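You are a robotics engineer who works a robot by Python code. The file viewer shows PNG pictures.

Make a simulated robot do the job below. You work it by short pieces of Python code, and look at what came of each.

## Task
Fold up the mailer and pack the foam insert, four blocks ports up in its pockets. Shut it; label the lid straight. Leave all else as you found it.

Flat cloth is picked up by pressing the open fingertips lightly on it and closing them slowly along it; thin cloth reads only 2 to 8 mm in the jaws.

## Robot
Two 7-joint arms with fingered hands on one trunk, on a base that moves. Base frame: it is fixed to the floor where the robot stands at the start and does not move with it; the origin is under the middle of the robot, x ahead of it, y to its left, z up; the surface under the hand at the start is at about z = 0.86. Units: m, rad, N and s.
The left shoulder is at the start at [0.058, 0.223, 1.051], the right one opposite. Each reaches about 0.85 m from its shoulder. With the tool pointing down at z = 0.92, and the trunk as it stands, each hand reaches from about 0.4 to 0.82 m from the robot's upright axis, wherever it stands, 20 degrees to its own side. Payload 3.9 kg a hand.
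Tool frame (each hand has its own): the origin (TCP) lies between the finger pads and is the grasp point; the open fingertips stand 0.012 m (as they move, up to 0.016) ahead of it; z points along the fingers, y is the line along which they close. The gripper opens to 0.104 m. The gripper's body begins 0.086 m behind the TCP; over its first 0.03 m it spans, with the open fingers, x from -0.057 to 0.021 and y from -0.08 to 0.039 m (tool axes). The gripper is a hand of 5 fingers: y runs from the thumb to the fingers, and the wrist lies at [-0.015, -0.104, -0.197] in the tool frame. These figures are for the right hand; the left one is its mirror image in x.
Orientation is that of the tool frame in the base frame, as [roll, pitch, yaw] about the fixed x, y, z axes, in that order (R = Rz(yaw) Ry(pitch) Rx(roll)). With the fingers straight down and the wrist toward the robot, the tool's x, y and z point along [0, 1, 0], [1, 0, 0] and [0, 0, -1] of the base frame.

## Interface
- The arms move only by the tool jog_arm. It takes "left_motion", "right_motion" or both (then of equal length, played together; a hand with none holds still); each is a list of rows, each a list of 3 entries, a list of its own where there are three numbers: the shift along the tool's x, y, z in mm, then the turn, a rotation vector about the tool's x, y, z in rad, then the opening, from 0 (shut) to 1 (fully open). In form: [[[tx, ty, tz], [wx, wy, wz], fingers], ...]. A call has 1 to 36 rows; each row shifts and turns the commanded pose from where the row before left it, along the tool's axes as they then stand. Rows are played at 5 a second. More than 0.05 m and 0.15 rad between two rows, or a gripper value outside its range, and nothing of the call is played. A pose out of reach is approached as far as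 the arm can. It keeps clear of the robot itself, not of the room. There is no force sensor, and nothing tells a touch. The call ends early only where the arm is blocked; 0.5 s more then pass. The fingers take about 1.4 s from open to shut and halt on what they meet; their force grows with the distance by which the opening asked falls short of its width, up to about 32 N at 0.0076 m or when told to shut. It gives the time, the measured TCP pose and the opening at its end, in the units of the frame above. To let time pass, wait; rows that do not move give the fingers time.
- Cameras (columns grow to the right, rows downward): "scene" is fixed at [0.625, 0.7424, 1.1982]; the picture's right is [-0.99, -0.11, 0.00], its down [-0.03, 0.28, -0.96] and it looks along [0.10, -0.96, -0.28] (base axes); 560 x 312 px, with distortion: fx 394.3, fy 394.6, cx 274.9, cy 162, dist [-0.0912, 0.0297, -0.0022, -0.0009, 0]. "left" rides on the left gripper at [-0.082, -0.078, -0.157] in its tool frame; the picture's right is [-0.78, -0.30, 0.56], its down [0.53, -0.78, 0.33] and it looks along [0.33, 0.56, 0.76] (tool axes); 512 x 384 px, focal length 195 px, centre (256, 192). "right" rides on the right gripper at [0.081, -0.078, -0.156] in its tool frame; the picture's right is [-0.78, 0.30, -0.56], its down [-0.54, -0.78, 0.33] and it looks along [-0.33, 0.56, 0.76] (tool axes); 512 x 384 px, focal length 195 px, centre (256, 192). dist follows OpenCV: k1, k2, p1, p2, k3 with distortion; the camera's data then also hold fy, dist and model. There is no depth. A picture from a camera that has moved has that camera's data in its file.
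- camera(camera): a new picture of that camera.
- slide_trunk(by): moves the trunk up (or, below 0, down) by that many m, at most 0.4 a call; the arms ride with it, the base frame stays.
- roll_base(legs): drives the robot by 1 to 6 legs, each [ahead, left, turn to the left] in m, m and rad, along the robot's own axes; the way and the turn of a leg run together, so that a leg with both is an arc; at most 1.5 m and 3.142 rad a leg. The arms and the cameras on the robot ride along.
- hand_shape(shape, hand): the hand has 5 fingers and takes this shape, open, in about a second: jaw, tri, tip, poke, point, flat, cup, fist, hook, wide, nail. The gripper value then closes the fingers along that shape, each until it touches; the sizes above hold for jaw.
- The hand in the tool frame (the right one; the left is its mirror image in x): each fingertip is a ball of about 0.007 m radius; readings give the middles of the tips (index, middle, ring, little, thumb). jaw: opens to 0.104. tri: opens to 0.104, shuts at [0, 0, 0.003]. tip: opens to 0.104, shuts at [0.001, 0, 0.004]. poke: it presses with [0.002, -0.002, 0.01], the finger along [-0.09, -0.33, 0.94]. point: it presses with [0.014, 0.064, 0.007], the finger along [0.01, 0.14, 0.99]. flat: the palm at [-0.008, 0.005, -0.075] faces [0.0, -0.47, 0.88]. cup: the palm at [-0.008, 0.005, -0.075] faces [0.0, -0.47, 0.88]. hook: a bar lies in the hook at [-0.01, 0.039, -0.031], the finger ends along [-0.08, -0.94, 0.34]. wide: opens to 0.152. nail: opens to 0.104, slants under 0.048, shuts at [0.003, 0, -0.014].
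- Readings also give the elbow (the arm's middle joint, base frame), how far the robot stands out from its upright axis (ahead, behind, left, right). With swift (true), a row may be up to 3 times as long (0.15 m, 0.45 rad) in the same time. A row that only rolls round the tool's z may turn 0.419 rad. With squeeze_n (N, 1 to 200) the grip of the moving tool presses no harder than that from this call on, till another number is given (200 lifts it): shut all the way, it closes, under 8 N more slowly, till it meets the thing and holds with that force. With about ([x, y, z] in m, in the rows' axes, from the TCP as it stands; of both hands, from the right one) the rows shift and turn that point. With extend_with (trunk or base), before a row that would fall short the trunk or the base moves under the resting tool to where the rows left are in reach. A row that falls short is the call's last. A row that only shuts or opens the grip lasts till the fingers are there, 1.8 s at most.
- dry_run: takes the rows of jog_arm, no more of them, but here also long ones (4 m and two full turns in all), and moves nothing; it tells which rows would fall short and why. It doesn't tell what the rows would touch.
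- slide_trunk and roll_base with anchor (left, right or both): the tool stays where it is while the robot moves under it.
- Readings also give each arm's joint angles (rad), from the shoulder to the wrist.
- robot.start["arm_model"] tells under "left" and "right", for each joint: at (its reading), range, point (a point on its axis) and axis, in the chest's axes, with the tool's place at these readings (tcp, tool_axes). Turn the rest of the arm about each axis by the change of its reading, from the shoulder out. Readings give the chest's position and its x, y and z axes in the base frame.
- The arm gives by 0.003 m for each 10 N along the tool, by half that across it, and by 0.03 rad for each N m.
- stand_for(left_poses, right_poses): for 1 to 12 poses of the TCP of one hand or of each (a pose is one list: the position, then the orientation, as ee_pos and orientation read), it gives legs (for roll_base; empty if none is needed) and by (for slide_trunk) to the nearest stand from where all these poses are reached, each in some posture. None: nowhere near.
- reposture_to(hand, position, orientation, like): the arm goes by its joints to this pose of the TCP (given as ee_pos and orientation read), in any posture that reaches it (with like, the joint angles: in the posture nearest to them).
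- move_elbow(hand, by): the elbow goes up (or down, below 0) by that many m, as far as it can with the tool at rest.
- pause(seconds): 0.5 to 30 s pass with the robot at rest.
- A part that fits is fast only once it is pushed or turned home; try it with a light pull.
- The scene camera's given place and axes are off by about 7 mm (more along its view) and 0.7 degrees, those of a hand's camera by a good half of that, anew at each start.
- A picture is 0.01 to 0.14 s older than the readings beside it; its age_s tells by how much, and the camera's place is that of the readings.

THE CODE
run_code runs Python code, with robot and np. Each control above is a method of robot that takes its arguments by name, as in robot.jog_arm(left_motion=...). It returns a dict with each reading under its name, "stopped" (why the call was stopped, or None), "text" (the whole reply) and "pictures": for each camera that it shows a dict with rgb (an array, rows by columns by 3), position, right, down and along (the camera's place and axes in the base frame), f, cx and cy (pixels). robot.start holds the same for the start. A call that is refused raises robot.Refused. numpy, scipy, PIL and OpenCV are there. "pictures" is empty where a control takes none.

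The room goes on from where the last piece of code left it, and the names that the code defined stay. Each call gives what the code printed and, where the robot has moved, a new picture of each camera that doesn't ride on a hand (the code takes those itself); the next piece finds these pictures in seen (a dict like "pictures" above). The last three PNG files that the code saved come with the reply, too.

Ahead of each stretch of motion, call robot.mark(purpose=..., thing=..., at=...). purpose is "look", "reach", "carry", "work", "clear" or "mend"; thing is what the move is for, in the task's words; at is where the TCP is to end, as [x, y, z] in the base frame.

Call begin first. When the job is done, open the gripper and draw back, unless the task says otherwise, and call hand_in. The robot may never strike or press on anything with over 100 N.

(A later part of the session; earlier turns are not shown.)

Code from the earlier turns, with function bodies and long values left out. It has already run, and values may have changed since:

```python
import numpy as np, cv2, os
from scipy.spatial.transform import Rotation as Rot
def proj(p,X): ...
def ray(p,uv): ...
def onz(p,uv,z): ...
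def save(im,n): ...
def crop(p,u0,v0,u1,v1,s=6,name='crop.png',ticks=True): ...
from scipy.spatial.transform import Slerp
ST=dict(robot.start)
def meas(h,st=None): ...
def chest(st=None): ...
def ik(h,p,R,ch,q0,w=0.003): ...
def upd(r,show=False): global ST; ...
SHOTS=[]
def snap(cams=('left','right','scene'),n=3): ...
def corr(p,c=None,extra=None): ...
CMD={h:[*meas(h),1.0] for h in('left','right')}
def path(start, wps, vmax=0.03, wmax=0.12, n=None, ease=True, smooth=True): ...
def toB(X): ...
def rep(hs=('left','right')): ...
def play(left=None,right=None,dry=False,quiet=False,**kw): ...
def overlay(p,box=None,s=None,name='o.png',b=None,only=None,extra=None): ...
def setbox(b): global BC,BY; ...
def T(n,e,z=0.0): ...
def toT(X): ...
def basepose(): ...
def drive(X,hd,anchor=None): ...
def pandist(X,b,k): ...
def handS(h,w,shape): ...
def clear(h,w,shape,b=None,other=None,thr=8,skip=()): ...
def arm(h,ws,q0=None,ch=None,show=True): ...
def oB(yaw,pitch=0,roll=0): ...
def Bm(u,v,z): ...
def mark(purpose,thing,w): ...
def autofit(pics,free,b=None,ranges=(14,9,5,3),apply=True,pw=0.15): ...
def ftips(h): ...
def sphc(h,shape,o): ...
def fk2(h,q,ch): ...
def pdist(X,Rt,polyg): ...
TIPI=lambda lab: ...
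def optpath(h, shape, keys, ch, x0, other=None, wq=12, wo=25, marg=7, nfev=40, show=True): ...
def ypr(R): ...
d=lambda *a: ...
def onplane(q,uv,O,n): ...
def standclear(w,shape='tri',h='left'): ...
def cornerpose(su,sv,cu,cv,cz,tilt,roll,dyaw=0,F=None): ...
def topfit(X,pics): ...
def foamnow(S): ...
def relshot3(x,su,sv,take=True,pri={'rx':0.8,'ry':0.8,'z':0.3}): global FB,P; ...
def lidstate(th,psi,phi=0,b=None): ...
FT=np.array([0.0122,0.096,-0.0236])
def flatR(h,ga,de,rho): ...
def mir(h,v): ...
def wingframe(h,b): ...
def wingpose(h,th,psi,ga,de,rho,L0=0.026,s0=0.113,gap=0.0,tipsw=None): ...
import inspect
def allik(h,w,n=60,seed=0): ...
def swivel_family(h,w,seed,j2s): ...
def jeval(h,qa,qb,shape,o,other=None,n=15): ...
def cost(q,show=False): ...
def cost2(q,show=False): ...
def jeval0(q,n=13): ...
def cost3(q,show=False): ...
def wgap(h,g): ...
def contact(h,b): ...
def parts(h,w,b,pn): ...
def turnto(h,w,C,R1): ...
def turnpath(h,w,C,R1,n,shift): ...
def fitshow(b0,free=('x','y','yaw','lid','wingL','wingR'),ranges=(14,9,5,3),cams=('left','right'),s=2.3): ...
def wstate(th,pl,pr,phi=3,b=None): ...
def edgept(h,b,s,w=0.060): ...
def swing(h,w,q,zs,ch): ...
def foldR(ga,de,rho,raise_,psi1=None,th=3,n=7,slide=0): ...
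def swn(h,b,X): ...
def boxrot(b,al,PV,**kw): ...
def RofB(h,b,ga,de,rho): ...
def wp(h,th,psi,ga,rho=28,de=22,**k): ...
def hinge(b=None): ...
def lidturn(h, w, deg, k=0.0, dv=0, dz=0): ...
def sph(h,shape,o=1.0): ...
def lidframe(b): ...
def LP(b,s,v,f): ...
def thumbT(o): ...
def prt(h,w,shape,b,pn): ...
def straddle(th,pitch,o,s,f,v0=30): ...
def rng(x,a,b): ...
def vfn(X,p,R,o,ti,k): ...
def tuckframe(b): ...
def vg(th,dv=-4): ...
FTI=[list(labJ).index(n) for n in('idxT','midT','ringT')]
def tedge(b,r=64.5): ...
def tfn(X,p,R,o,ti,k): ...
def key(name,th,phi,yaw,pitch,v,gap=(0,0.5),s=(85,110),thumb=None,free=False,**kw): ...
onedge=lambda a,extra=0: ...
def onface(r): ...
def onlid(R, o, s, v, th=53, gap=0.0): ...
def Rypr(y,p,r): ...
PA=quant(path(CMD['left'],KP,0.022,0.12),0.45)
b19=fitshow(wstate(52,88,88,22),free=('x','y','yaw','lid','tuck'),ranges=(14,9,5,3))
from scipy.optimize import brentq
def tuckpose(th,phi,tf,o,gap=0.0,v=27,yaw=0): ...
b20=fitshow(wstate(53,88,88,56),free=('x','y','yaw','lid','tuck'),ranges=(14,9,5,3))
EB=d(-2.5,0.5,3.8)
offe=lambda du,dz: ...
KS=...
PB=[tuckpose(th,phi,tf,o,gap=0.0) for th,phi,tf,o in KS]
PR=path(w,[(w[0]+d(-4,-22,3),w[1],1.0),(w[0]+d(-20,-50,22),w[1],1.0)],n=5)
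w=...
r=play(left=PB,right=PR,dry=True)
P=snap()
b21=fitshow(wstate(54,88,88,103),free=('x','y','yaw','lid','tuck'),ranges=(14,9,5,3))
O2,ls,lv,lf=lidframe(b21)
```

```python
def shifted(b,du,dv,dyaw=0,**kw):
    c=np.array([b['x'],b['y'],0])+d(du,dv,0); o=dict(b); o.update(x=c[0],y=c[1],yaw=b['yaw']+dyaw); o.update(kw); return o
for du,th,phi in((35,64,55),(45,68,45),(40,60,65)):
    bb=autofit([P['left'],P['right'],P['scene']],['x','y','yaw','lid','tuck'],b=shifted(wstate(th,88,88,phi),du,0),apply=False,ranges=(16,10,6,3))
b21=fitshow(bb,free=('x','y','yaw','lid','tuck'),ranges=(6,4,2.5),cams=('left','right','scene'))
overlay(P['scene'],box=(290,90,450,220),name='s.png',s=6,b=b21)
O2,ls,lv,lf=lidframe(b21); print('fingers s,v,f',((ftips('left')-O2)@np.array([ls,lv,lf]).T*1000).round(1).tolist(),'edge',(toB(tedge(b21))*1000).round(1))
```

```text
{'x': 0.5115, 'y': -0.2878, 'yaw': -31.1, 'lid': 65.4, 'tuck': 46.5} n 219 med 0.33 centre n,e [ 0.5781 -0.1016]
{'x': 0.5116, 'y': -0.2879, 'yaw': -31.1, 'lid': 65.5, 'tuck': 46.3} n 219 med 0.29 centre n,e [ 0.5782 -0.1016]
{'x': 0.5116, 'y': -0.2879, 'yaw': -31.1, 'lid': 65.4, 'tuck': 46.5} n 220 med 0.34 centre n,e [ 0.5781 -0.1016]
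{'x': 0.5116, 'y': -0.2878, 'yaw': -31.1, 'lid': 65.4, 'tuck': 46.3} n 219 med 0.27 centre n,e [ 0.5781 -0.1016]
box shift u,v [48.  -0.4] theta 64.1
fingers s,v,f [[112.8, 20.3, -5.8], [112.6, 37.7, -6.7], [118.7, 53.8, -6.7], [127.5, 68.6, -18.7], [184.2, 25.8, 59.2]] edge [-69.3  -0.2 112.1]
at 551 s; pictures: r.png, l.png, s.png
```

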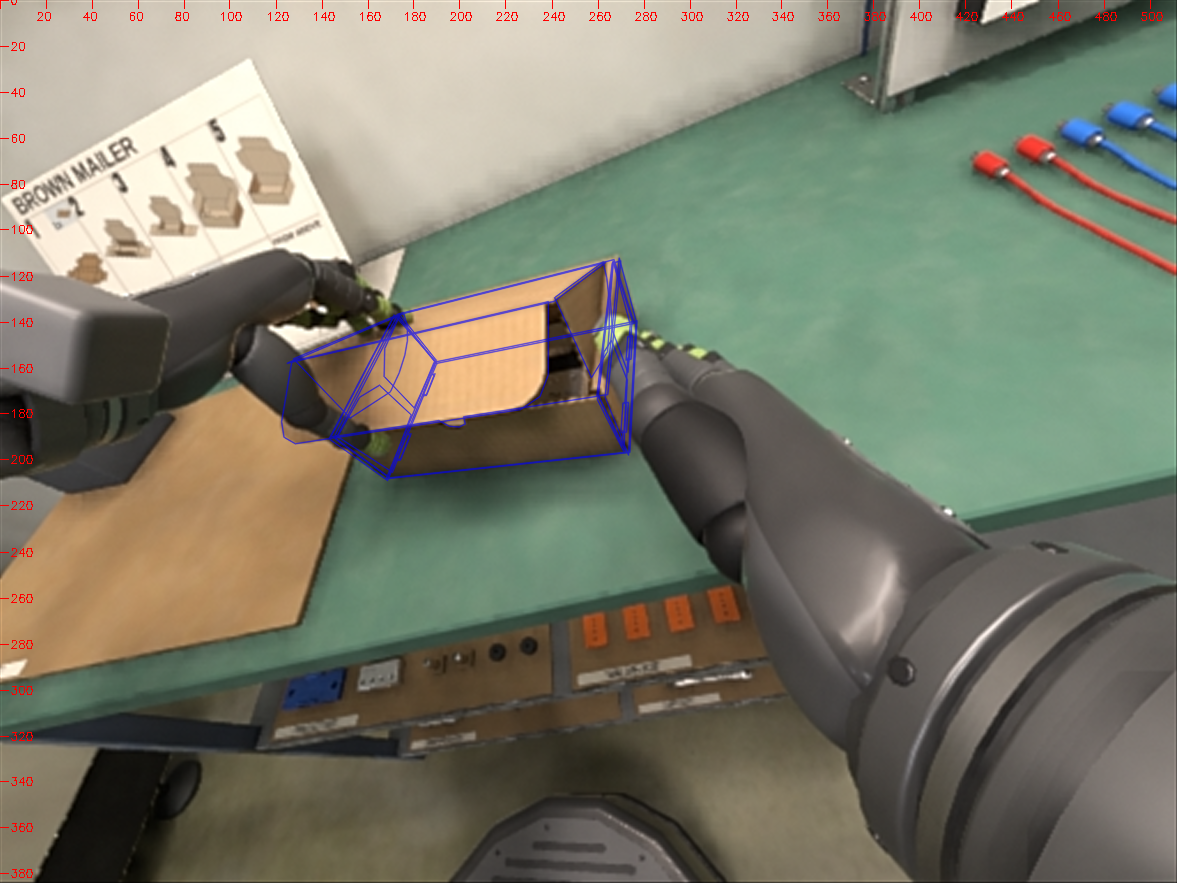

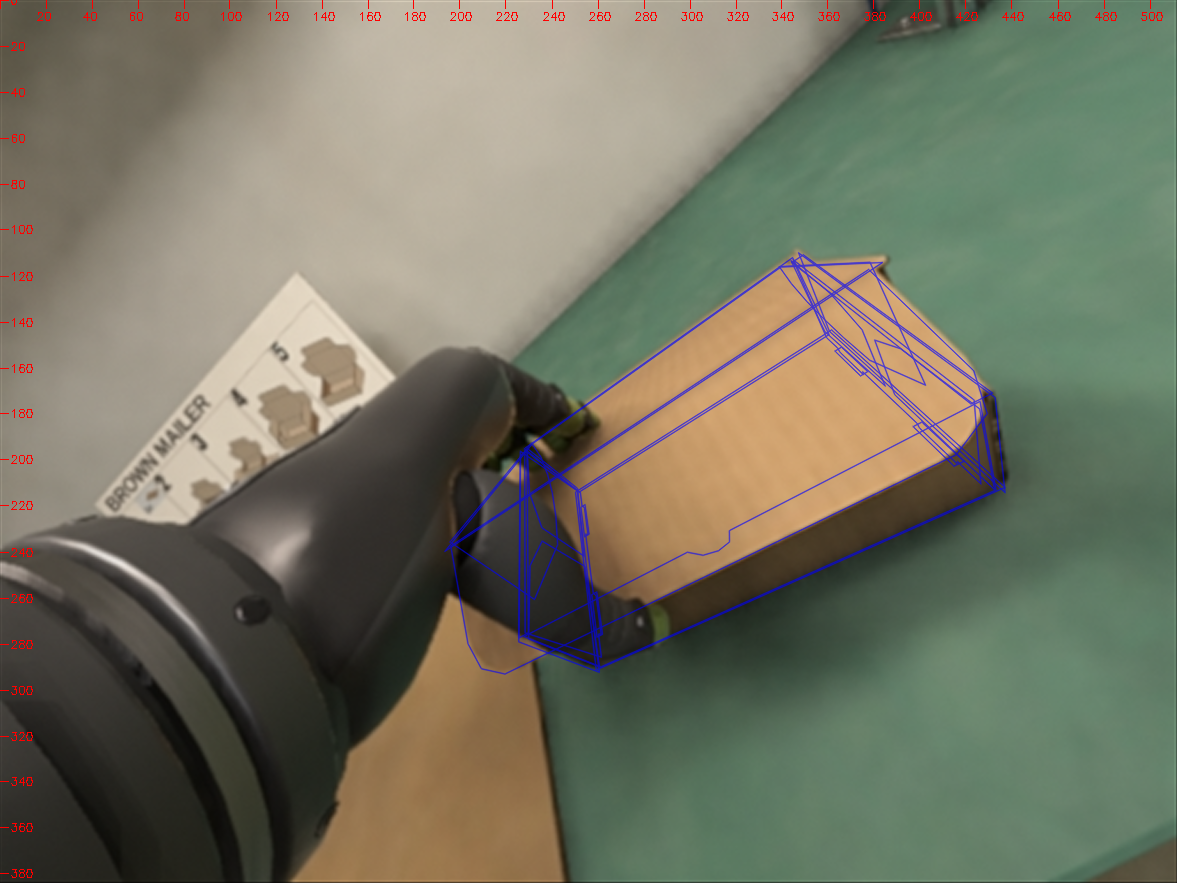

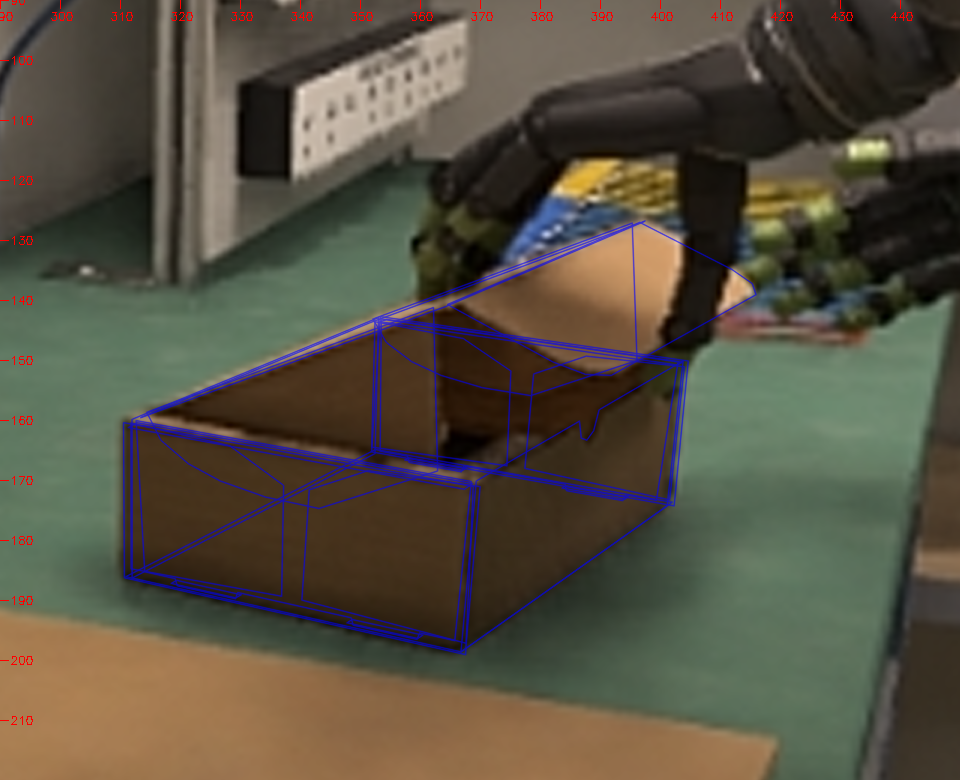

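```python
setbox({k:b21[k] for k in('x','y','yaw')}); ch=chest()
qr=np.array(ST['right_joint angles']); print(qr,(toB(ch[0])*1000).round())
bB=wstate(60,88,88,60)
wLref=(Bm(-45,12,108),oB(0,7),1.0)
def backpose(ga,de,rho,v=-2,z=52,gap=0):
    R=flatR('right',ga,de,rho); C,r,lab=sphc('right','flat',1.0); p=Bm(100,v,z)-R@C[lab.index('midT')]
    def g(x):
        X=p+d(x,0,0)+C@R.T; return min((pandist(X,bB,k)-r*1000).min() for k in('back','lid'))-gap
    xs=np.arange(40,-30,-1.0); gs=np.array([g(x) for x in xs]); i=np.argmax(gs<0); return (p+d(xs[i]+0.5,0,0),R,1.0)
for ga,de,rho in((60,55,10),(70,50,10),(80,45,10),(90,45,10),(75,60,0),(90,60,15),(75,40,20)):
    w=backpose(ga,de,rho); X,r,lab=handS('right',w,'flat'); ti=TIPI(lab)
    dd=np.minimum(pandist(X,bB,'back'),pandist(X,bB,'lid'))-r*1000; i=dd.argmin()
    a=arm('right',path(CMD['right'],[w]),qr,ch,show=False)
    print((ga,de,rho),'touch',lab[i],(toB(X[i])*1000).round(),'tips',[(toB(X[ti[k]])*1000).round().tolist() for k in('idxT','midT','ringT','litT','thT')],'q',a[-1][0].round(2),round(a[-1][1]*1000,1),'elb',(toB(a[-1][3][3])*1000).round(),clear('right',w,'flat',bB,other=('left',wLref,'jaw'),thr=12))
```

```text
[ 0.389  1.794 -0.883  2.267  0.063 -0.033  2.571] [-607.  105.  318.]
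(60, 55, 10) touch lit [ 87. -58.  72.] tips [[118.0, 13.0, 73.0], [116.0, -2.0, 52.0], [107.0, -24.0, 48.0], [91.0, -51.0, 56.0], [110.0, 14.0, 126.0]] q [-1.13  2.55  0.5   1.22  0.18  0.77  2.98] 40.1 elb [-270. -263.  409.] ['back:lit 0', 'lid:lit 0']
(70, 50, 10) touch lit [ 86. -69.  74.] tips [[105.0, 11.0, 74.0], [107.0, -2.0, 52.0], [102.0, -25.0, 46.0], [91.0, -55.0, 51.0], [96.0, 7.0, 126.0]] q [-1.13  2.55  0.53  1.16  0.05  0.91  2.98] 40.3 elb [-270. -263.  409.] ['back:lit -0', 'lid:lit -0']
(80, 45, 10) touch lit [ 88. -73.  68.] tips [[94.0, 8.0, 75.0], [98.0, -2.0, 52.0], [97.0, -25.0, 44.0], [92.0, -57.0, 46.0], [84.0, -2.0, 127.0]] q [-1.13  2.55  0.56  1.12 -0.06  1.01  2.97] 45.9 elb [-270. -262.  409.] ['back:lit 0', 'lid:lit 1']
(90, 45, 10) touch idxT [83.  8. 75.] tips [[83.0, 8.0, 75.0], [89.0, -2.0, 52.0], [92.0, -25.0, 44.0], [92.0, -57.0, 46.0], [76.0, -4.0, 127.0]] q [-1.13  2.55  0.58  1.08 -0.11  1.1   2.86] 54.9 elb [-270. -262.  410.] ['back:idxT 1', 'lid:idxT 0']
(75, 60, 0) touch lit [ 87. -57.  69.] tips [[108.0, 14.0, 72.0], [106.0, -2.0, 52.0], [99.0, -25.0, 50.0], [88.0, -54.0, 61.0], [107.0, 17.0, 125.0]] q [-1.13  2.55  0.51  1.16  0.11  0.92  2.98] 52.3 elb [-270. -263.  409.] ['back:lit 0', 'lid:lit 1']
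(90, 60, 15) touch idxT [85. 13. 71.] tips [[85.0, 13.0, 71.0], [93.0, -2.0, 52.0], [98.0, -26.0, 50.0], [100.0, -56.0, 61.0], [75.0, 14.0, 124.0]] q [-1.13  2.55  0.72  1.1  -0.43  1.11  2.98] 56.8 elb [-270. -260.  412.] ['back:idxT -0', 'lid:idxT -0']
(75, 40, 20) touch lit [ 88. -80.  69.] tips [[92.0, 7.0, 75.0], [100.0, -2.0, 52.0], [101.0, -24.0, 42.0], [96.0, -57.0, 42.0], [76.0, -7.0, 124.0]] q [-1.13  2.55  0.51  1.15  0.04  0.94  2.76] 40.4 elb [-270. -263.  409.] ['back:lit -0', 'lid:lit 0', 'wingR:litP 10']
at 551 s; pictures: none, as the robot has not moved
```

```python
for v in(-45,-75):
  for ga,de,rho in((45,30,20),(55,30,20),(65,30,20),(55,20,10),(65,20,10),(75,25,15),(55,40,35),(65,35,35),(45,45,45)):
    w=backpose(ga,de,rho,v=v,z=45); X,r,lab=handS('right',w,'flat'); ti=TIPI(lab)
    dd=np.minimum(pandist(X,bB,'back'),pandist(X,bB,'lid'))-r*1000; i=dd.argmin()
    a=arm('right',path(CMD['right'],[w]),qr,ch,show=False); n_=ik('right',w[0],w[1],ch,np.array([0.6,0.7,0,1.2,1.7,-1.0,0.5]))
    print(v,(ga,de,rho),'touch',lab[i],(toB(X[i])*1000).round(),'q',a[-1][0].round(1),round(a[-1][1]*1000,1),'| normal',n_[0].round(1),round(n_[1]*1000,1),[c for c in clear('right',w,'flat',bB,other=('left',wLref,'jaw'),thr=5)])
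```

```text
-45 (45, 30, 20) touch litP [  83. -114.   56.] q [-1.1  2.5  0.3  1.3  0.6  0.6  2.6] 24.0 | normal [ 0.9  0.5 -0.4  1.   1.5 -1.3  0.4] 0.0 ['back:litP -7', 'lid:ringP -4', 'earBR:litP -7', 'wingR:ringP -1', 'sideR:litP -11', 'stripR:litP -8', 'inR:litP -5']
-45 (55, 30, 20) touch ringP [  90. -115.   72.] q [-1.1  2.5  0.3  1.2  0.6  0.8  2.5] 31.5 | normal [ 1.   0.5 -0.4  0.8  1.5 -1.5  0.1] 0.1 ['back:ringP -0', 'lid:ringP 3', 'earBR:ringP 2', 'wingR:ringP 5', 'sideR:litP -1', 'stripR:ringP 2', 'inR:ringP 4']
-45 (65, 30, 20) touch ringP [  87. -122.   72.] q [-1.1  2.5  0.3  1.2  0.5  0.9  2.5] 37.8 | normal [ 1.2  0.4 -0.4  0.5  1.5 -1.6 -0.2] 0.3 ['back:ringP 0', 'earBR:ringP 1', 'sideR:ringP -1', 'stripR:ringP 2', 'inR:ringP 4']
-45 (55, 20, 10) touch ringP [  90. -116.   57.] q [-1.1  2.5  0.2  1.3  0.9  0.8  2.4] 42.4 | normal [ 1.   0.5 -0.3  0.7  1.6 -1.4  0. ] 0.1 ['back:ringP -0', 'earBR:ringP -0', 'sideR:ringP -5', 'stripR:ringP -2', 'inR:ringP 3']
-45 (65, 20, 10) touch ringP [  86. -124.   57.] q [-1.1  2.5  0.2  1.2  0.8  1.   2.4] 48.4 | normal [ 1.2  0.4 -0.3  0.2  1.5 -1.6 -0.3] 1.7 ['back:ringP -0', 'lid:midP 2', 'earBR:ringP -0', 'wingR:midP 4', 'sideR:ringP -3', 'stripR:midP 3', 'inR:ringP 4']
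-45 (75, 25, 15) touch ringP [  89. -115.   58.] q [-1.1  2.5  0.2  1.1  0.5  1.   2.4] 50.7 | normal [ 1.3  0.4 -0.3  0.1  1.4 -1.7 -0.4] 11.3 ['back:ringP -0', 'lid:midP 1', 'earBR:ringP 1', 'wingR:midP 5', 'sideR:ringP -2', 'stripR:ringP 1', 'inR:ringP 4']
-45 (55, 40, 35) touch lit [  88. -118.   65.] q [-1.1  2.5  0.4  1.2  0.1  0.8  2.7] 20.7 | normal [ 1.1  0.5 -0.5  0.9  1.4 -1.5  0.1] 0.1 ['back:lit 0', 'lid:ringP 2', 'earBR:lit 1', 'wingR:ringP 5', 'sideR:litP -2', 'stripR:litP -0', 'inR:litP 3']
-45 (65, 35, 35) touch ringP [  89. -110.   72.] q [-1.1  2.5  0.4  1.2  0.3  0.9  2.4] 29.6 | normal [ 1.1  0.5 -0.5  0.7  1.4 -1.6 -0.2] 0.1 ['back:ringP -0', 'lid:ringP 0', 'earBR:ringP 2', 'wingR:ringP 3', 'sideR:litP 3', 'stripR:ringP 3', 'inR:ringP 4']
-45 (45, 45, 45) touch lit [  86. -112.   74.] q [-1.1  2.5  0.5  1.2 -0.2  0.7  3. ] 13.8 | normal [ 1.1  0.5 -0.6  1.1  1.2 -1.5  0.2] 0.0 ['back:lit -0', 'lid:lit 1', 'earBR:lit 2', 'wingR:lit 3', 'sideR:lit 3', 'stripR:lit 3', 'inR:lit 3']
-75 (45, 30, 20) touch ring [  88. -119.   56.] q [-1.1  2.5  0.3  1.3  0.7  0.7  2.5] 14.4 | normal [ 0.8  0.6 -0.3  1.1  1.5 -1.3  0.3] 0.0 ['back:ring -0', 'lid:midP 3', 'earBR:ring 1', 'wingR:midP 4', 'sideR:ringP -4', 'stripR:ringP -2', 'inR:ringP 4']
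-75 (55, 30, 20) touch mid [  89. -108.   70.] q [-1.1  2.5  0.2  1.2  0.6  0.9  2.5] 21.5 | normal [ 0.9  0.6 -0.4  0.9  1.5 -1.5  0.1] 0.1 ['back:mid -0', 'lid:mid 0', 'earBR:ring 1', 'wingR:mid 4', 'sideR:ring -3', 'stripR:midP 1', 'inR:midP 3']
-75 (65, 30, 20) touch mid [  89. -112.   70.] q [-1.1  2.5  0.2  1.1  0.5  1.   2.4] 32.4 | normal [ 1.1  0.5 -0.4  0.5  1.5 -1.7 -0.2] 0.2 ['back:mid 0', 'lid:mid 2', 'earBR:mid 2', 'wingR:mid 4', 'sideR:midP 2', 'stripR:midP 3', 'inR:mid 4']
-75 (55, 20, 10) touch midP [  85. -124.   69.] q [-1.1  2.5  0.1  1.3  1.   0.9  2.3] 34.3 | normal [ 0.9  0.5 -0.2  0.8  1.7 -1.5  0.1] 0.1 ['back:midP 0', 'earBR:midP 0', 'sideR:midP -3', 'stripR:midP 0', 'inR:midP 3']
-75 (65, 20, 10) touch mid [  88. -115.   63.] q [-1.1  2.5  0.1  1.2  0.8  1.1  2.3] 43.3 | normal [ 1.2  0.5 -0.3  0.3  1.6 -1.7 -0.2] 0.6 ['back:mid -0', 'lid:mid 5', 'earBR:mid 1', 'sideR:midP -2', 'stripR:midP 1', 'inR:mid 4']
-75 (75, 25, 15) touch mid [  89. -117.   67.] q [-1.1  2.5  0.2  1.1  0.6  1.1  2.4] 49.6 | normal [ 1.3  0.4 -0.3  0.1  1.4 -1.8 -0.4] 13.7 ['back:mid 0', 'lid:idx 5', 'earBR:mid 1', 'sideR:mid 2', 'stripR:midP 5', 'inR:mid 5']
-75 (55, 40, 35) touch mid [  84. -104.   77.] q [-1.1  2.5  0.4  1.1  0.2  0.8  2.6] 13.3 | normal [ 1.   0.6 -0.5  0.9  1.4 -1.6  0.1] 0.1 ['back:mid 0', 'lid:mid -0', 'earBR:ring -0', 'wingR:mid 2', 'sideR:ring -4', 'stripR:ring -1', 'inR:ring 3']
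-75 (65, 35, 35) touch mid [  87. -110.   73.] q [-1.1  2.5  0.3  1.1  0.3  0.9  2.3] 26.9 | normal [ 1.1  0.5 -0.5  0.6  1.4 -1.6 -0.3] 0.2 ['back:mid 0', 'lid:mid 1', 'earBR:mid 3', 'wingR:mid 3', 'sideR:ring 5', 'stripR:mid 4', 'inR:mid 4']
-75 (45, 45, 45) touch ring [  86. -119.   73.] q [-1.1  2.5  0.5  1.2 -0.1  0.7  2.9] 6.3 | normal [ 1.   0.6 -0.5  1.1  1.3 -1.5  0.2] 0.0 ['back:ring 0', 'lid:mid 5', 'earBR:ring 2', 'sideR:ring 1', 'stripR:ring 3', 'inR:ring 4']
at 551 s; pictures: none, as the robot has not moved
```

```python
mark('mend','tuck flap of the lid',CMD['left'])
r=upd(robot.hand_shape(shape='wide',hand='left')); CMD['left'][2]=1.0
rep(['left']); print(ST['left_fingertips']); print([l for l in r['text'].split('\n') if l.startswith('stands')])
P=snap(); b22=fitshow(wstate(50,88,88,26),free=('x','y','yaw','lid','tuck'),ranges=(20,14,9,5,3),cams=('left','right','scene'))
overlay(P['scene'],box=(290,80,450,210),name='s.png',s=6,b=b22)
O2,ls,lv,lf=lidframe(b22); print('fingers s,v,f',((ftips('left')-O2)@np.array([ls,lv,lf]).T*1000).round(1).tolist(),'edge',(toB(tedge(b22,62))*1000).round(1))
```

```text
left tcpB [-70.7  26.8 107.9] err [-0.1  0.   1.6] rot [0.1 0.1 0.4] open 0.149 | idx [  3.1  21.2 138.9] thumb [-151.7   24.9   98.6] | tool [-0.0063, 0.0793, -0.0109] [-0.0011, -0.0806, -0.012] elb [0.4665, 0.1357, 1.1968]
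[[-0.0063, 0.0793, -0.0109], [0.0111, 0.0803, -0.0103], [0.027, 0.0794, -0.0135], [0.0444, 0.075, -0.0335], [-0.0011, -0.0806, -0.012]]
['stands out: [0.592, 0.371, 0.276, 0.62]']
{'x': 0.5124, 'y': -0.2883, 'yaw': -31.3, 'lid': 53.3, 'tuck': 25.3} n 407 med 0.42 centre n,e [ 0.5791 -0.1017]
box shift u,v [1. 0.] theta 52.0
fingers s,v,f [[103.4, 21.1, -8.9], [102.5, 38.5, -9.2], [105.8, 54.4, -10.3], [124.7, 71.7, -18.7], [200.6, 24.2, 118.1]] edge [-99.    0.5 175.1]
at 552 s; pictures: scene, r.png, l.png, s.png
```

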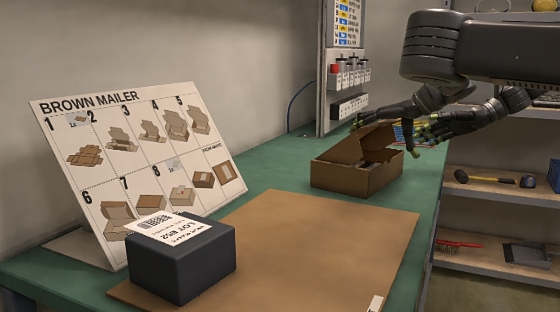

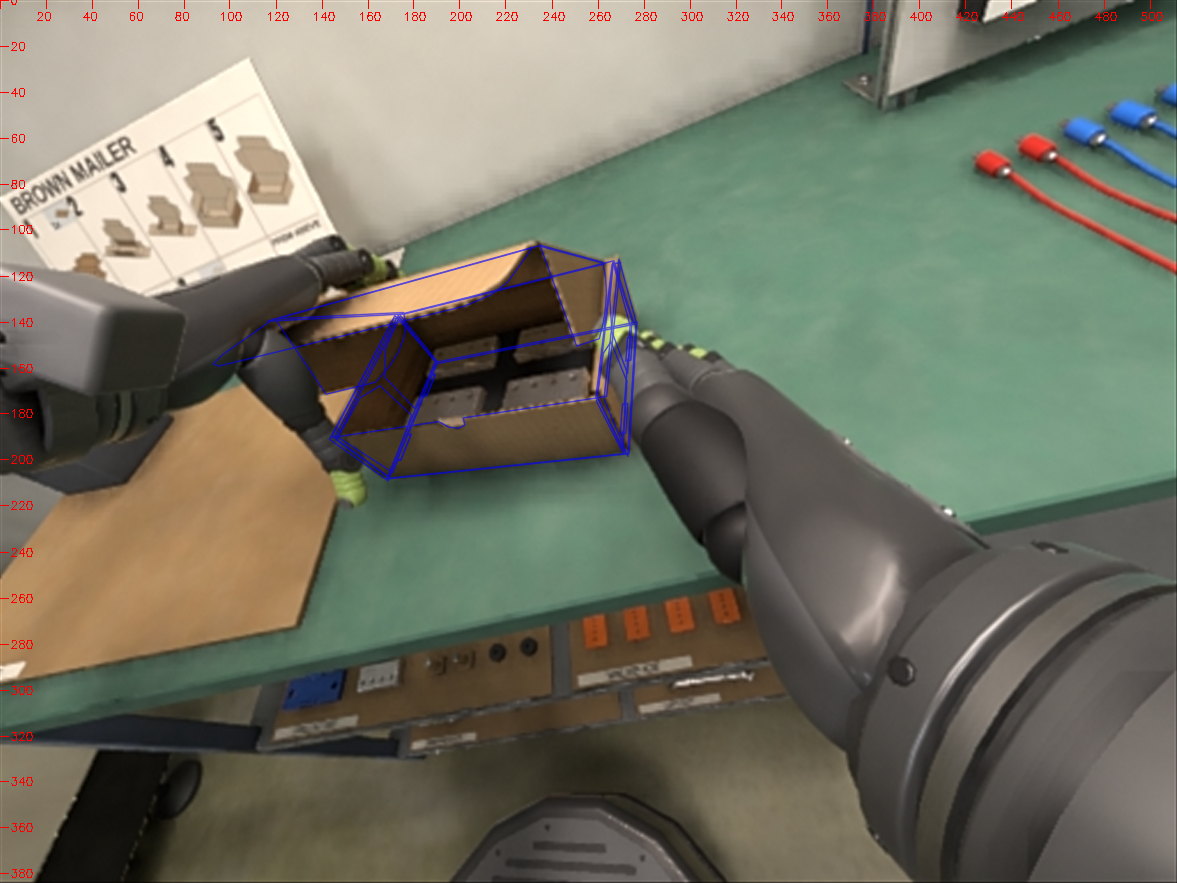

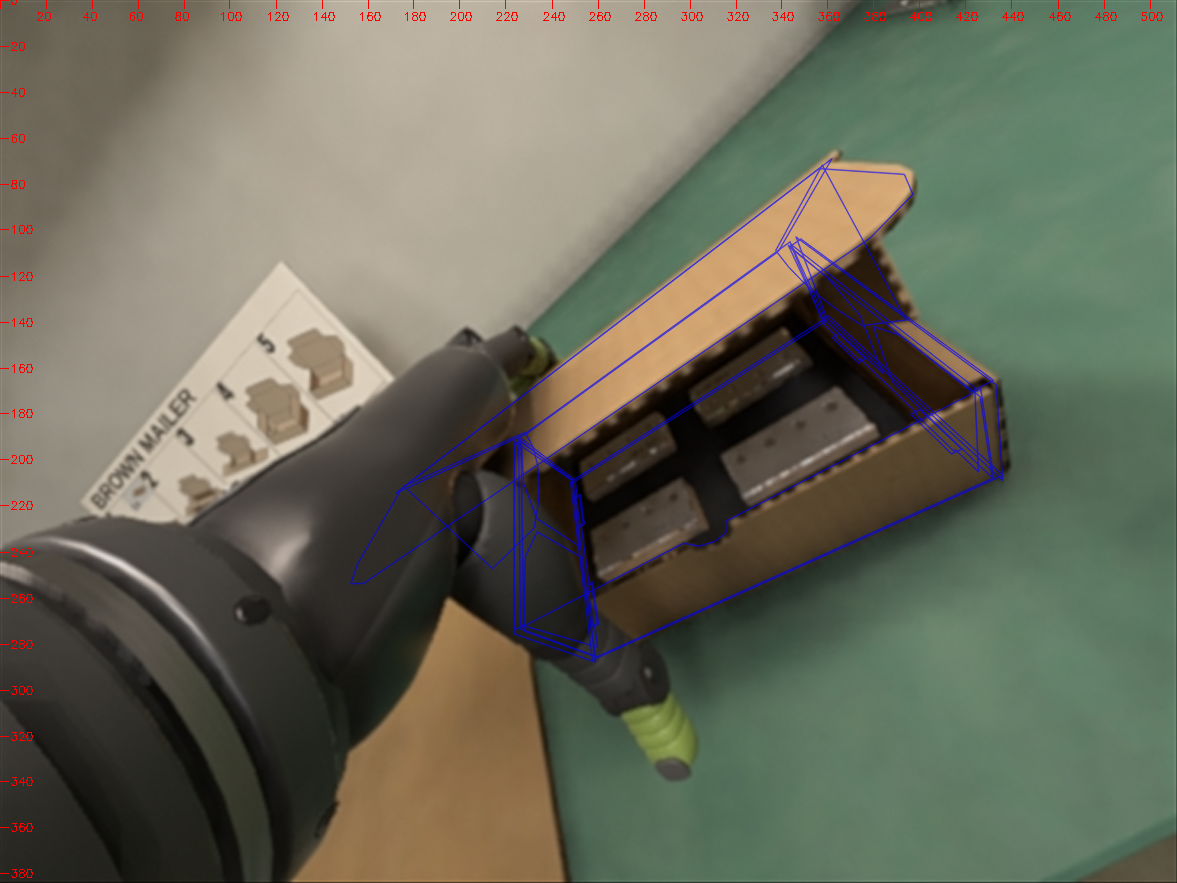

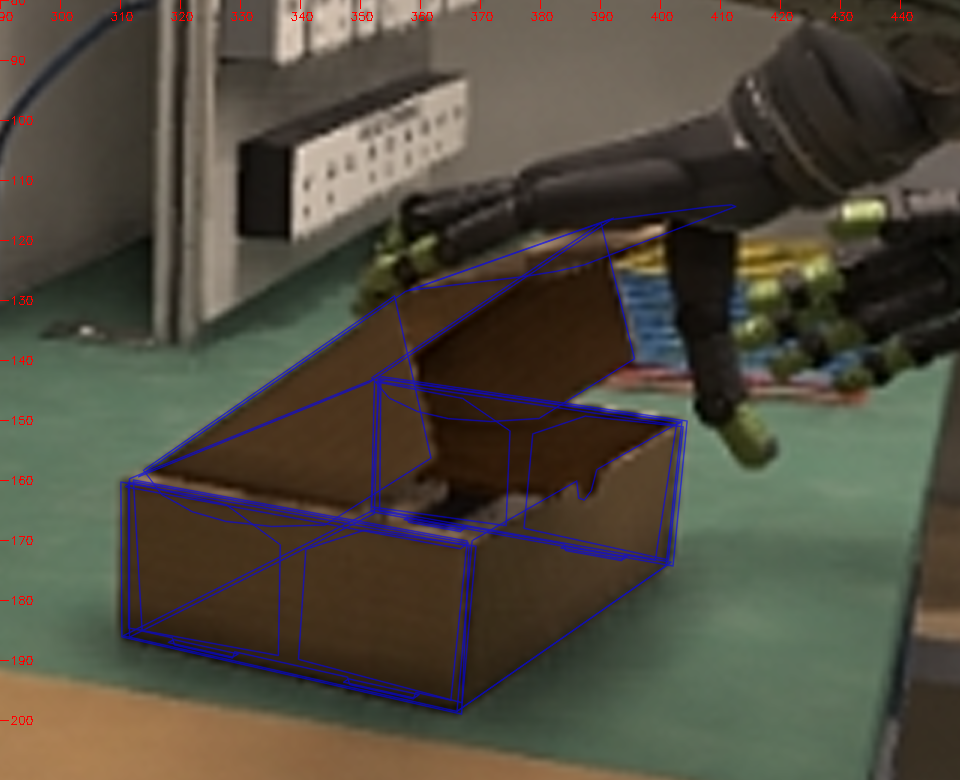

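```python
setbox({k:b22[k] for k in('x','y','yaw')})
def toolpt(p,uv,x):
    pp,R=meas('left',p['st']); q=corr(p); X=onplane(q,np.array(uv,float),pp+R[:,0]*x,R[:,0]); return ((X-pp)@R*1000).round(1)
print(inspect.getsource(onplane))
Pj=[s for s in SHOTS if abs(s['left']['st']['left_opening']-0.0957)<0.0002 and s['left']['st']['left_fingertips'][4][1]<-0.057][-1]
save(np.hstack([crop(Pj['left'],230,240,320,350,7,None),crop(P['left'],230,240,320,350,7,None)]),'a.png')
save(np.hstack([crop(Pj['right'],20,60,120,200,6,None),crop(P['right'],90,110,190,250,6,None)]),'b.png')
```

```text
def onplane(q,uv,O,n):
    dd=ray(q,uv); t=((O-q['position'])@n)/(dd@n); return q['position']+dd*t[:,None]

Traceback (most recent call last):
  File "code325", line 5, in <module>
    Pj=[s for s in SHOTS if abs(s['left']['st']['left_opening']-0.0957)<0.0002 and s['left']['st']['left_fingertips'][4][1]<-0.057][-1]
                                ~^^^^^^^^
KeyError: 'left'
at 552 s; pictures: none, as the robot has not moved
```

```python
Pj=SHOTS[-4]; print(Pj['left']['st']['left_fingertips'][4])
save(np.hstack([crop(Pj['left'],230,240,320,350,7,None),crop(P['left'],230,240,320,350,7,None)]),'a.png')
save(np.hstack([crop(Pj['right'],20,60,120,200,6,None),crop(P['right'],90,110,190,250,6,None)]),'b.png')
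for Q in(Pj,P):
    pp,R=meas('left',Q['left']['st']); t=pp+R@np.array(Q['left']['st']['left_fingertips'][4]); print([proj(corr(Q[c]),t[None]).round(1).tolist() for c in('left','right','scene')])
```

```text
[-0.0002, -0.0585, 0.0026]
[[[284.4, 287.7]], [[78.3, 168.1]], [[422.3, 113.9]]]
[[[289.5, 317.1]], [[154.6, 213.9]], [[415.3, 153.9]]]
at 552 s; pictures: a.png, b.png
```

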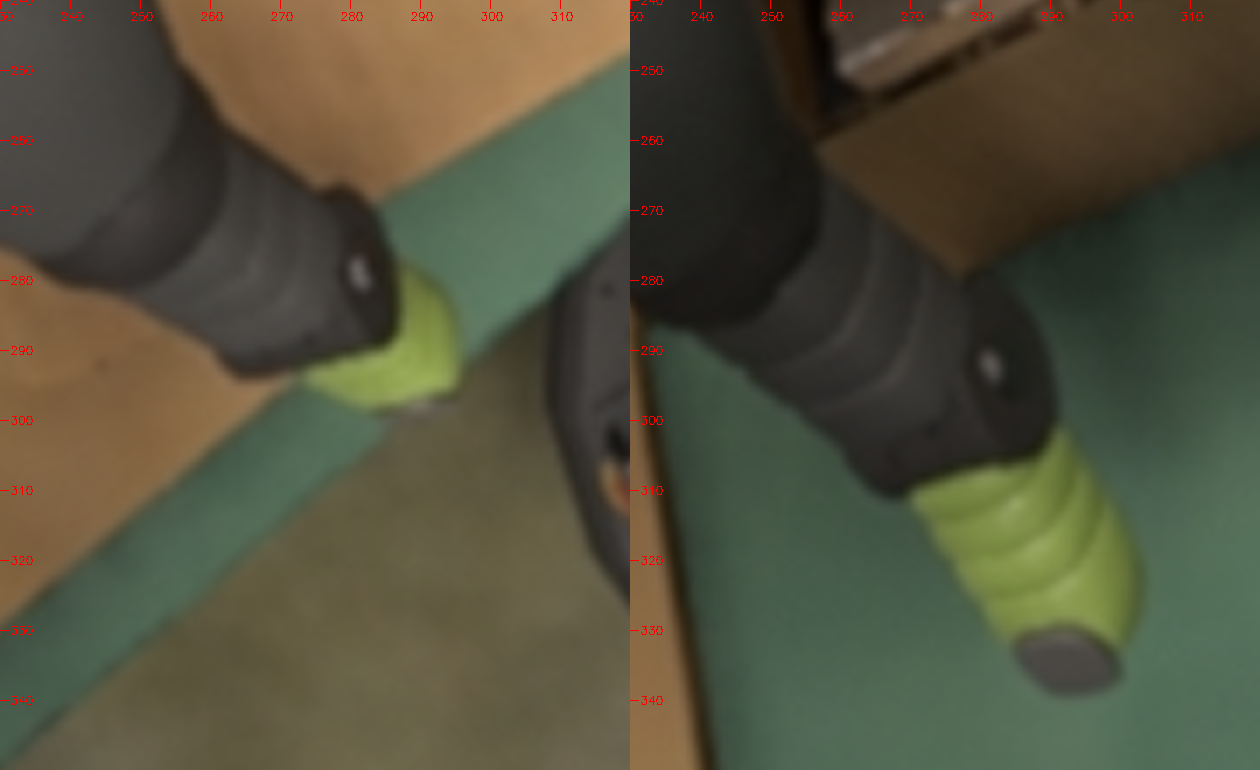

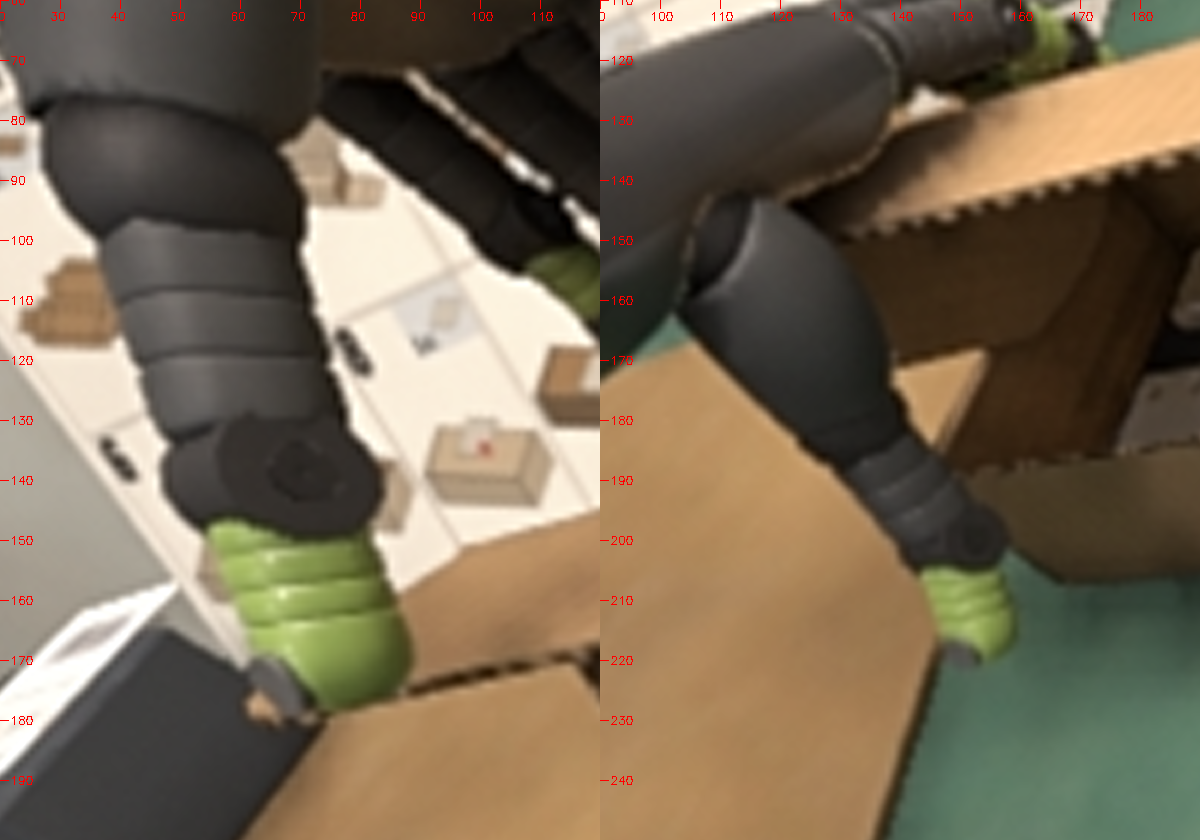

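```python
for Q,ul,ur in((Pj,(281.5,279),(70,137.5)),(P,(281.5,292.3),(153,199.5))):
    pp,R=meas('left',Q['left']['st']); ql,qr_=corr(Q['left']),corr(Q['right'])
    a=ray(ql,np.array([ul],float))[0]; b_=ray(qr_,np.array([ur],float))[0]; A=np.array(ql['position']); Bq=np.array(qr_['position'])
    t=np.linalg.lstsq(np.c_[a,-b_],Bq-A,rcond=None)[0]; X1=A+a*t[0]; X2=Bq+b_*t[1]
    print('tri',(((X1+X2)/2-pp)@R*1000).round(1),round(np.linalg.norm(X1-X2)*1000,1),[((onplane(q,np.array([u],float),pp-R[:,0]*0.010,R[:,0])[0]-pp)@R*1000).round(1).tolist() for q,u in((ql,ul),(qr_,ur))])
```

```text
tri [-10.9 -55.6 -19.6] 0.2 [[-10.0, -55.2, -17.6], [-10.0, -55.2, -19.6]]
tri [ -9.3 -65.4 -26.9] 1.4 [[-10.0, -66.3, -28.9], [-10.0, -65.0, -27.1]]
at 552 s; pictures: none, as the robot has not moved
```

```python
bp_=basepose(); print(toT(np.r_[bp_[:2],0])[:2],np.degrees(bp_[2]))
# outline of my own base, seen by the left hand camera earlier
q=corr(Pj['left'])
for zt in(0.15,0.25):
    X=onz(q,np.array([[308,310],[312,285],[325,260],[348,246],[375,243],[405,252],[430,275],[444,305]],float),zt); print(zt,toT(X)[:,:2].round(3).tolist())
step=T(0.052,0)-T(0,0) if True else 0; step=np.r_[step[:2],0]; print(step)
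ch=chest(); ch2=(ch[0]+step,ch[1]); qr=np.array(ST['right_joint angles'])
bB=wstate(58,88,88,60); wLref=(Bm(-50,20,118),oB(0,0),1.0)
BK=[]
for ga,de,rho,v,z in((88,45,5,-2,42),(85,50,5,-8,42),(90,55,10,-5,42),(85,40,5,-10,40),(80,50,10,-5,42),(90,62,12,-5,42)):
    w=backpose(ga,de,rho,v=v,z=z); X,r,lab=handS('right',w,'flat'); ti=TIPI(lab)
    dd=np.minimum(pandist(X,bB,'back'),pandist(X,bB,'lid'))-r*1000; i=dd.argmin(); n_=ik('right',w[0],w[1],ch2,np.array([0.8,0.7,-0.2,0.9,1.5,-1.4,0.0]))
    print((ga,de,rho),'touch',lab[i],(toB(X[i])*1000).round(),'tips',[(toB(X[ti[k]])*1000).round().tolist() for k in('idxT','midT','ringT','litT','thT')],'q',n_[0].round(2),round(n_[1]*1000,1),clear('right',w,'flat',bB,other=('left',wLref,'jaw'),thr=8,skip=('back','lid'))); BK.append((w,n_[0]))
```

```text
[0.02699442 0.12294711] -25.783100780887047
0.15 [[0.124, 0.41], [0.201, 0.298], [0.249, 0.152], [0.226, 0.019], [0.159, -0.079], [0.054, -0.137], [-0.072, -0.132], [-0.188, -0.077]]
0.25 [[0.155, 0.36], [0.225, 0.258], [0.268, 0.126], [0.248, 0.006], [0.187, -0.083], [0.091, -0.135], [-0.023, -0.131], [-0.128, -0.081]]
[ 0.04904758 -0.01727238  0.        ]
(88, 45, 5) touch lit [ 88. -79.  65.] tips [[89.0, 8.0, 65.0], [93.0, -2.0, 42.0], [92.0, -25.0, 34.0], [90.0, -57.0, 36.0], [83.0, -3.0, 117.0]] q [ 1.26  0.37 -0.49  0.52  1.35 -1.94  0.01] 0.1 []
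(85, 50, 5) touch lit [ 88. -83.  72.] tips [[92.0, 4.0, 64.0], [96.0, -8.0, 42.0], [94.0, -31.0, 36.0], [90.0, -63.0, 41.0], [86.0, -2.0, 117.0]] q [ 1.23  0.39 -0.52  0.64  1.34 -1.93  0.15] 0.1 []
(90, 55, 10) touch idxT [86.  8. 63.] tips [[86.0, 8.0, 63.0], [93.0, -5.0, 42.0], [95.0, -29.0, 38.0], [95.0, -60.0, 46.0], [79.0, 6.0, 116.0]] q [ 1.32  0.34 -0.59  0.54  1.25 -1.97 -0.02] 0.1 []
(85, 40, 5) touch litP [ 89. -97.  65.] tips [[95.0, -2.0, 64.0], [99.0, -10.0, 40.0], [97.0, -32.0, 30.0], [93.0, -64.0, 30.0], [88.0, -17.0, 115.0]] q [ 1.22  0.4  -0.44  0.49  1.4  -1.91 -0.02] 0.1 ['earBR:litP 5', 'wingR:litP 3', 'sideR:litP 8', 'stripR:litP 6', 'inR:litP 5']
(80, 50, 10) touch lit [ 88. -79.  72.] tips [[95.0, 7.0, 64.0], [99.0, -5.0, 42.0], [98.0, -28.0, 36.0], [93.0, -60.0, 41.0], [86.0, 1.0, 116.0]] q [ 1.18  0.42 -0.51  0.77  1.36 -1.89  0.2 ] 0.0 []
(90, 62, 12) touch idx [86.  5. 71.] tips [[86.0, 11.0, 61.0], [93.0, -5.0, 42.0], [97.0, -29.0, 41.0], [98.0, -59.0, 53.0], [78.0, 14.0, 114.0]] q [ 1.35  0.31 -0.66  0.57  1.18 -1.98  0.01] 0.1 []
at 552 s; pictures: none, as the robot has not moved
```

```python
step=T(0.070,-0.040)-T(0,0); step=np.r_[step[:2],0]; ch2=(ch[0]+step,ch[1])
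wLref=(Bm(-50,0,118),oB(0,0),1.0)
_,rF,labF=sphc('right','flat',1.0); labF=np.array(labF); tiF=TIPI(list(labF))
def bfn(X,p,R,o,ti,k):
    Bx=toB(X)*1000; dd=np.minimum(pdist(X,*k['Rt']['back'])[0],pdist(X,*k['Rt']['lid'])[0])-rF*1000
    m=Bx[ti['midT']]; r_=Bx[ti['ringT']]; oth=np.array([l.startswith(('th','palm','lit','wrist')) for l in labF])
    return [rng(m[1],-22,0),rng(m[2],30,48),0.5*rng(m[0],87,96),0.5*rng(r_[0],87,93),10*(o-1)]+list(np.maximum(0,np.where(np.char.startswith(labF,'lit'),0,10)-dd)[oth])
k=dict(name='back',b=bB,pan=['back','lid'],obst=['sideR','stripR','wingR'],fn=bfn)
BW,BX=optpath('right','flat',[k],ch2,[np.r_[BK[0][1],1.0]],other=('left',wLref,'jaw'),marg=4,nfev=60)
w=BW[0]; X,r,lab=handS('right',w,'flat'); print(BX.round(2),[(toB(X[tiF[k]])*1000).round().tolist() for k in('idxT','midT','ringT','litT','thT')],prt('right',w,'flat',bB,'back'))
qb=BX[0,:7]; J=fk2('right',qb,ch2)[2]; print('elb',(toB(J[3])*1000).round(),'wr',(toB(J[5])*1000).round())
ch_old=ch; ch=ch2
def jtrace(h,qa,qb,shape,b,other,chh):
    Ps=[]
    for s in np.linspace(0,1,9):
        p,R,J=fk2(h,qa+(qb-qa)*s,chh); Ps.append(p); print(round(s,2),'tcp',(toB(p)*1000).round(),'tip',(toB(p+R@mir(h,FT))*1000).round(),'elb',(toB(J[3])*1000).round(),clear(h,(p,R,1.0),shape,b,other,thr=30))
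    Ps=np.array(Ps); a,c=Ps[0],Ps[-1]; t=np.clip((Ps-a)@(c-a)/((c-a)@(c-a)),0,1); print('dev',np.linalg.norm(Ps-(a+t[:,None]*(c-a)),axis=1).max().round(3),'sink',(min(a[2],c[2])-Ps[:,2].min()).round(3))
Rm=Slerp([0,1],Rot.from_matrix([CMD['right'][1],w[1]]))(0.6).as_matrix(); wmid=(Bm(75,-150,125)-Rm@FT,Rm,1.0)
qm,ep,er=ik('right',wmid[0],wmid[1],ch2,qb); print(qm.round(2),ep)
jtrace('right',qr,qm,'flat',b22,('left',CMD['left'],'jaw'),ch2); ch=ch_old
```

```text
back ypr [  9. -48.  46.] o 1.0 idx [87.  9. 58.] q [ 1.2  0.5 -0.8  0.8  1.8 -1.8  0.1] ['back:litP -0', 'lid:litP 0']
cost 0.0
[[ 1.19  0.51 -0.84  0.81  1.78 -1.76  0.13  1.  ]] [[87.0, 9.0, 58.0], [92.0, 0.0, 35.0], [93.0, -22.0, 25.0], [92.0, -55.0, 26.0], [81.0, -6.0, 109.0]] {'idx': 0, 'mid': 3, 'ring': 2, 'lit': 0, 'th': 33, 'palm': 11}
elb [-182. -257.  207.] wr [ 116. -200.  222.]
[ 0.89  1.06 -0.61  1.39  1.95 -1.46  0.34] 6.358038252824229e-05
0.0 tcp [-110. -158.  105.] tip [ -16. -187.  122.] elb [-444. -462.  372.] []
0.12 tcp [ -44. -203.  109.] tip [  42. -245.  138.] elb [-434. -465.  345.] []
0.25 tcp [   2. -247.  105.] tip [  81. -298.  138.] elb [-422. -464.  319.] []
0.38 tcp [  28. -279.   93.] tip [ 104. -335.  124.] elb [-407. -461.  294.] []
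0.5 tcp [  37. -291.   78.] tip [ 116. -347.   99.] elb [-389. -455.  272.] []
0.62 tcp [  33. -280.   68.] tip [ 119. -329.   75.] elb [-369. -446.  253.] []
0.75 tcp [  20. -251.   72.] tip [ 114. -283.   64.] elb [-348. -434.  236.] []
0.88 tcp [   2. -213.   95.] tip [ 100. -218.   79.] elb [-325. -420.  223.] []
1.0 tcp [ -20. -178.  137.] tip [  75. -150.  125.] elb [-301. -403.  214.] []
dev 0.139 sink 0.038
at 552 s; pictures: none, as the robot has not moved
```

```python
wB=BW[0]; slb=Slerp([0,1],Rot.from_matrix([CMD['right'][1],wB[1]]))
def jdev(qa,qb,chh,h='right'):
    Ps=np.array([fk2(h,qa+(qb-qa)*s,chh)[0] for s in np.linspace(0,1,11)]); a,c=Ps[0],Ps[-1]; t=np.clip((Ps-a)@(c-a)/((c-a)@(c-a)),0,1)
    return np.linalg.norm(Ps-(a+t[:,None]*(c-a)),axis=1).max(),np.linalg.norm(np.diff(Ps,axis=0),axis=1).sum(),toB(Ps)[:,1].max()
ch_old=ch; ch=ch2; OPT=[]
for f,tip in((0.15,(25,-190,140)),(0.3,(45,-180,135)),(0.45,(65,-170,130))):
    Rm=slb(f).as_matrix(); wm_=(Bm(*tip)-Rm@FT,Rm,1.0)
    for ez,q in swivel_family('right',wm_,[0.6,1.1,-0.5,1.8,1.4,-0.8,1.0],[170,220,270]):
        dv,L,vmax=jdev(qr,q,ch2); a=arm('right',path(wm_,[wB]),q,ch2,show=False); print(f,ez,q.round(2),'dev',round(dv*1000),'L',round(L*1000),'vmax',round(vmax*1000),'| end',a[-1][0].round(2),round(max(x[1] for x in a)*1000,1)); OPT.append((f,ez,q))
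ch=ch_old
o=arm('left',[CMD['left'],wLref,(Bm(-25,0,100),oB(0,12),1)],None,ch2)
```

```text
0.15 170 [-0.12  1.1   0.3   2.03  1.64 -1.    0.75] dev 58 L 160 vmax -155 | end [ 1.13  0.45 -0.62  0.81  1.59 -1.85  0.14] 0.0
0.15 220 [-0.26  1.27  0.3   2.03  1.76 -0.82  0.72] dev 47 L 135 vmax -157 | end [ 1.14  0.47 -0.68  0.81  1.65 -1.82  0.14] 0.0
0.15 270 [-0.51  1.42  0.43  2.03  1.9  -0.65  0.65] dev 40 L 114 vmax -158 | end [-1.13  2.51  0.67  1.29  2.84 -1.05 -0.08] 32.1
0.3 170 [ 0.21  1.09  0.05  1.83  1.75 -1.2   0.61] dev 74 L 217 vmax -158 | end [ 1.12  0.45 -0.62  0.81  1.59 -1.85  0.14] 0.0
0.3 220 [ 0.22  1.27 -0.11  1.83  1.9  -1.01  0.55] dev 70 L 201 vmax -158 | end [ 1.15  0.48 -0.72  0.81  1.68 -1.81  0.13] 0.0
0.3 270 [ 0.42  1.43 -0.44  1.83  2.08 -0.85  0.46] dev 72 L 195 vmax -158 | end [ 1.19  0.51 -0.86  0.81  1.8  -1.76  0.12] 0.0
0.45 170 [ 0.53  1.02 -0.16  1.59  1.78 -1.42  0.48] dev 103 L 298 vmax -158 | end [ 1.13  0.45 -0.63  0.81  1.6  -1.85  0.14] 0.0
0.45 220 [ 0.66  1.19 -0.47  1.59  1.97 -1.23  0.42] dev 104 L 287 vmax -158 | end [ 1.18  0.5  -0.83  0.81  1.77 -1.77  0.13] 0.0
0.45 270 [ 1.01  1.32 -0.98  1.59  2.17 -1.08  0.33] dev 110 L 285 vmax -158 | end [ 1.29  0.57 -1.16  0.81  2.04 -1.65  0.09] 0.0
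left [ 1.7   0.04 -1.8   1.92  0.7  -1.58  1.88] err 0.0 0.0 elbB [-188.  333.  341.] wrB [-224.   40.  269.]
left [ 1.68 -0.01 -1.64  1.63  0.99 -1.48  1.59] err 0.0 0.0 elbB [-187.  315.  338.] wrB [-155.   15.  315.]
left [ 1.65 -0.02 -1.75  1.67  0.73 -1.45  1.72] err 0.0 0.0 elbB [-186.  312.  327.] wrB [-168.   15.  271.]
left [ 1.65 -0.02 -1.75  1.67  0.73 -1.45  1.72] err 0.0 0.0 elbB [-186.  312.  327.] wrB [-168.   15.  271.]
at 552 s; pictures: none, as the robot has not moved
```

```python
bp_=basepose(); mark('reach','back wall of the mailer',wB)
drive(np.r_[bp_[:2],0]+step,np.degrees(bp_[2]),anchor='left'); CMD['left'][2]=1.0; CMD['right'][2]=1.0
rep(); ch=chest(); print((toB(ch[0])*1000).round(),(toB(ch2[0])*1000).round(),ST['right_joint angles'],ST['left_joint angles'])
Rm=slb(0.15).as_matrix(); wm_=(Bm(25,-190,140)-Rm@FT,Rm,1.0)
q1=swivel_family('right',wm_,OPT[0][2],[170])[0][1]
jtrace('right',np.array(ST['right_joint angles']),q1,'flat',b22,('left',CMD['left'],'jaw'),ch)
```

```text
base n,e,hd [0.0994 0.0848] -25.4 []
left tcpB [-73.1  26.9 107.8] err [0. 0. 0.] rot [0. 0. 0.] open 0.1519 | idx [  2.   22.1 143.4] thumb [-157.9   26.2  100.4] | tool [-0.0056, 0.0818, -0.0149] [0.0003, -0.0838, -0.0149] elb [0.5264, 0.094, 1.203]
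right tcpB [-111.2 -159.4  104.7] err [0. 0. 0.] rot [0. 0. 0.] open 0.0959 | idx [ -17.6 -188.9  121.2] thumb [ -53.9 -184.5  160.2] | tool [0.0121, 0.0958, -0.0241] [0.0401, 0.0564, -0.0469] elb [-0.1084, -0.451, 1.2353]
[-531.   77.  316.] [-529.   79.  316.] [0.389, 1.792, -0.883, 2.267, 0.063, -0.033, 2.571] [1.696, 0.045, -1.787, 1.925, 0.702, -1.59, 1.881]
0.0 tcp [-113. -160.  105.] tip [ -19. -189.  122.] elb [-446. -464.  371.] []
0.12 tcp [ -75. -157.  116.] tip [  15. -191.  141.] elb [-433. -466.  347.] []
0.25 tcp [ -46. -159.  122.] tip [  41. -197.  152.] elb [-423. -466.  322.] []
0.38 tcp [ -27. -164.  124.] tip [  58. -204.  154.] elb [-417. -465.  296.] []
0.5 tcp [ -19. -168.  122.] tip [  68. -210.  150.] elb [-415. -462.  270.] []
0.62 tcp [ -20. -171.  119.] tip [  69. -211.  141.] elb [-416. -457.  244.] []
0.75 tcp [ -31. -173.  117.] tip [  61. -207.  134.] elb [-421. -451.  218.] []
0.88 tcp [ -49. -173.  121.] tip [  47. -199.  132.] elb [-429. -444.  193.] []
1.0 tcp [ -73. -175.  131.] tip [  25. -190.  140.] elb [-441. -435.  170.] []
dev 0.056 sink 0.0
at 554 s; pictures: scene
```

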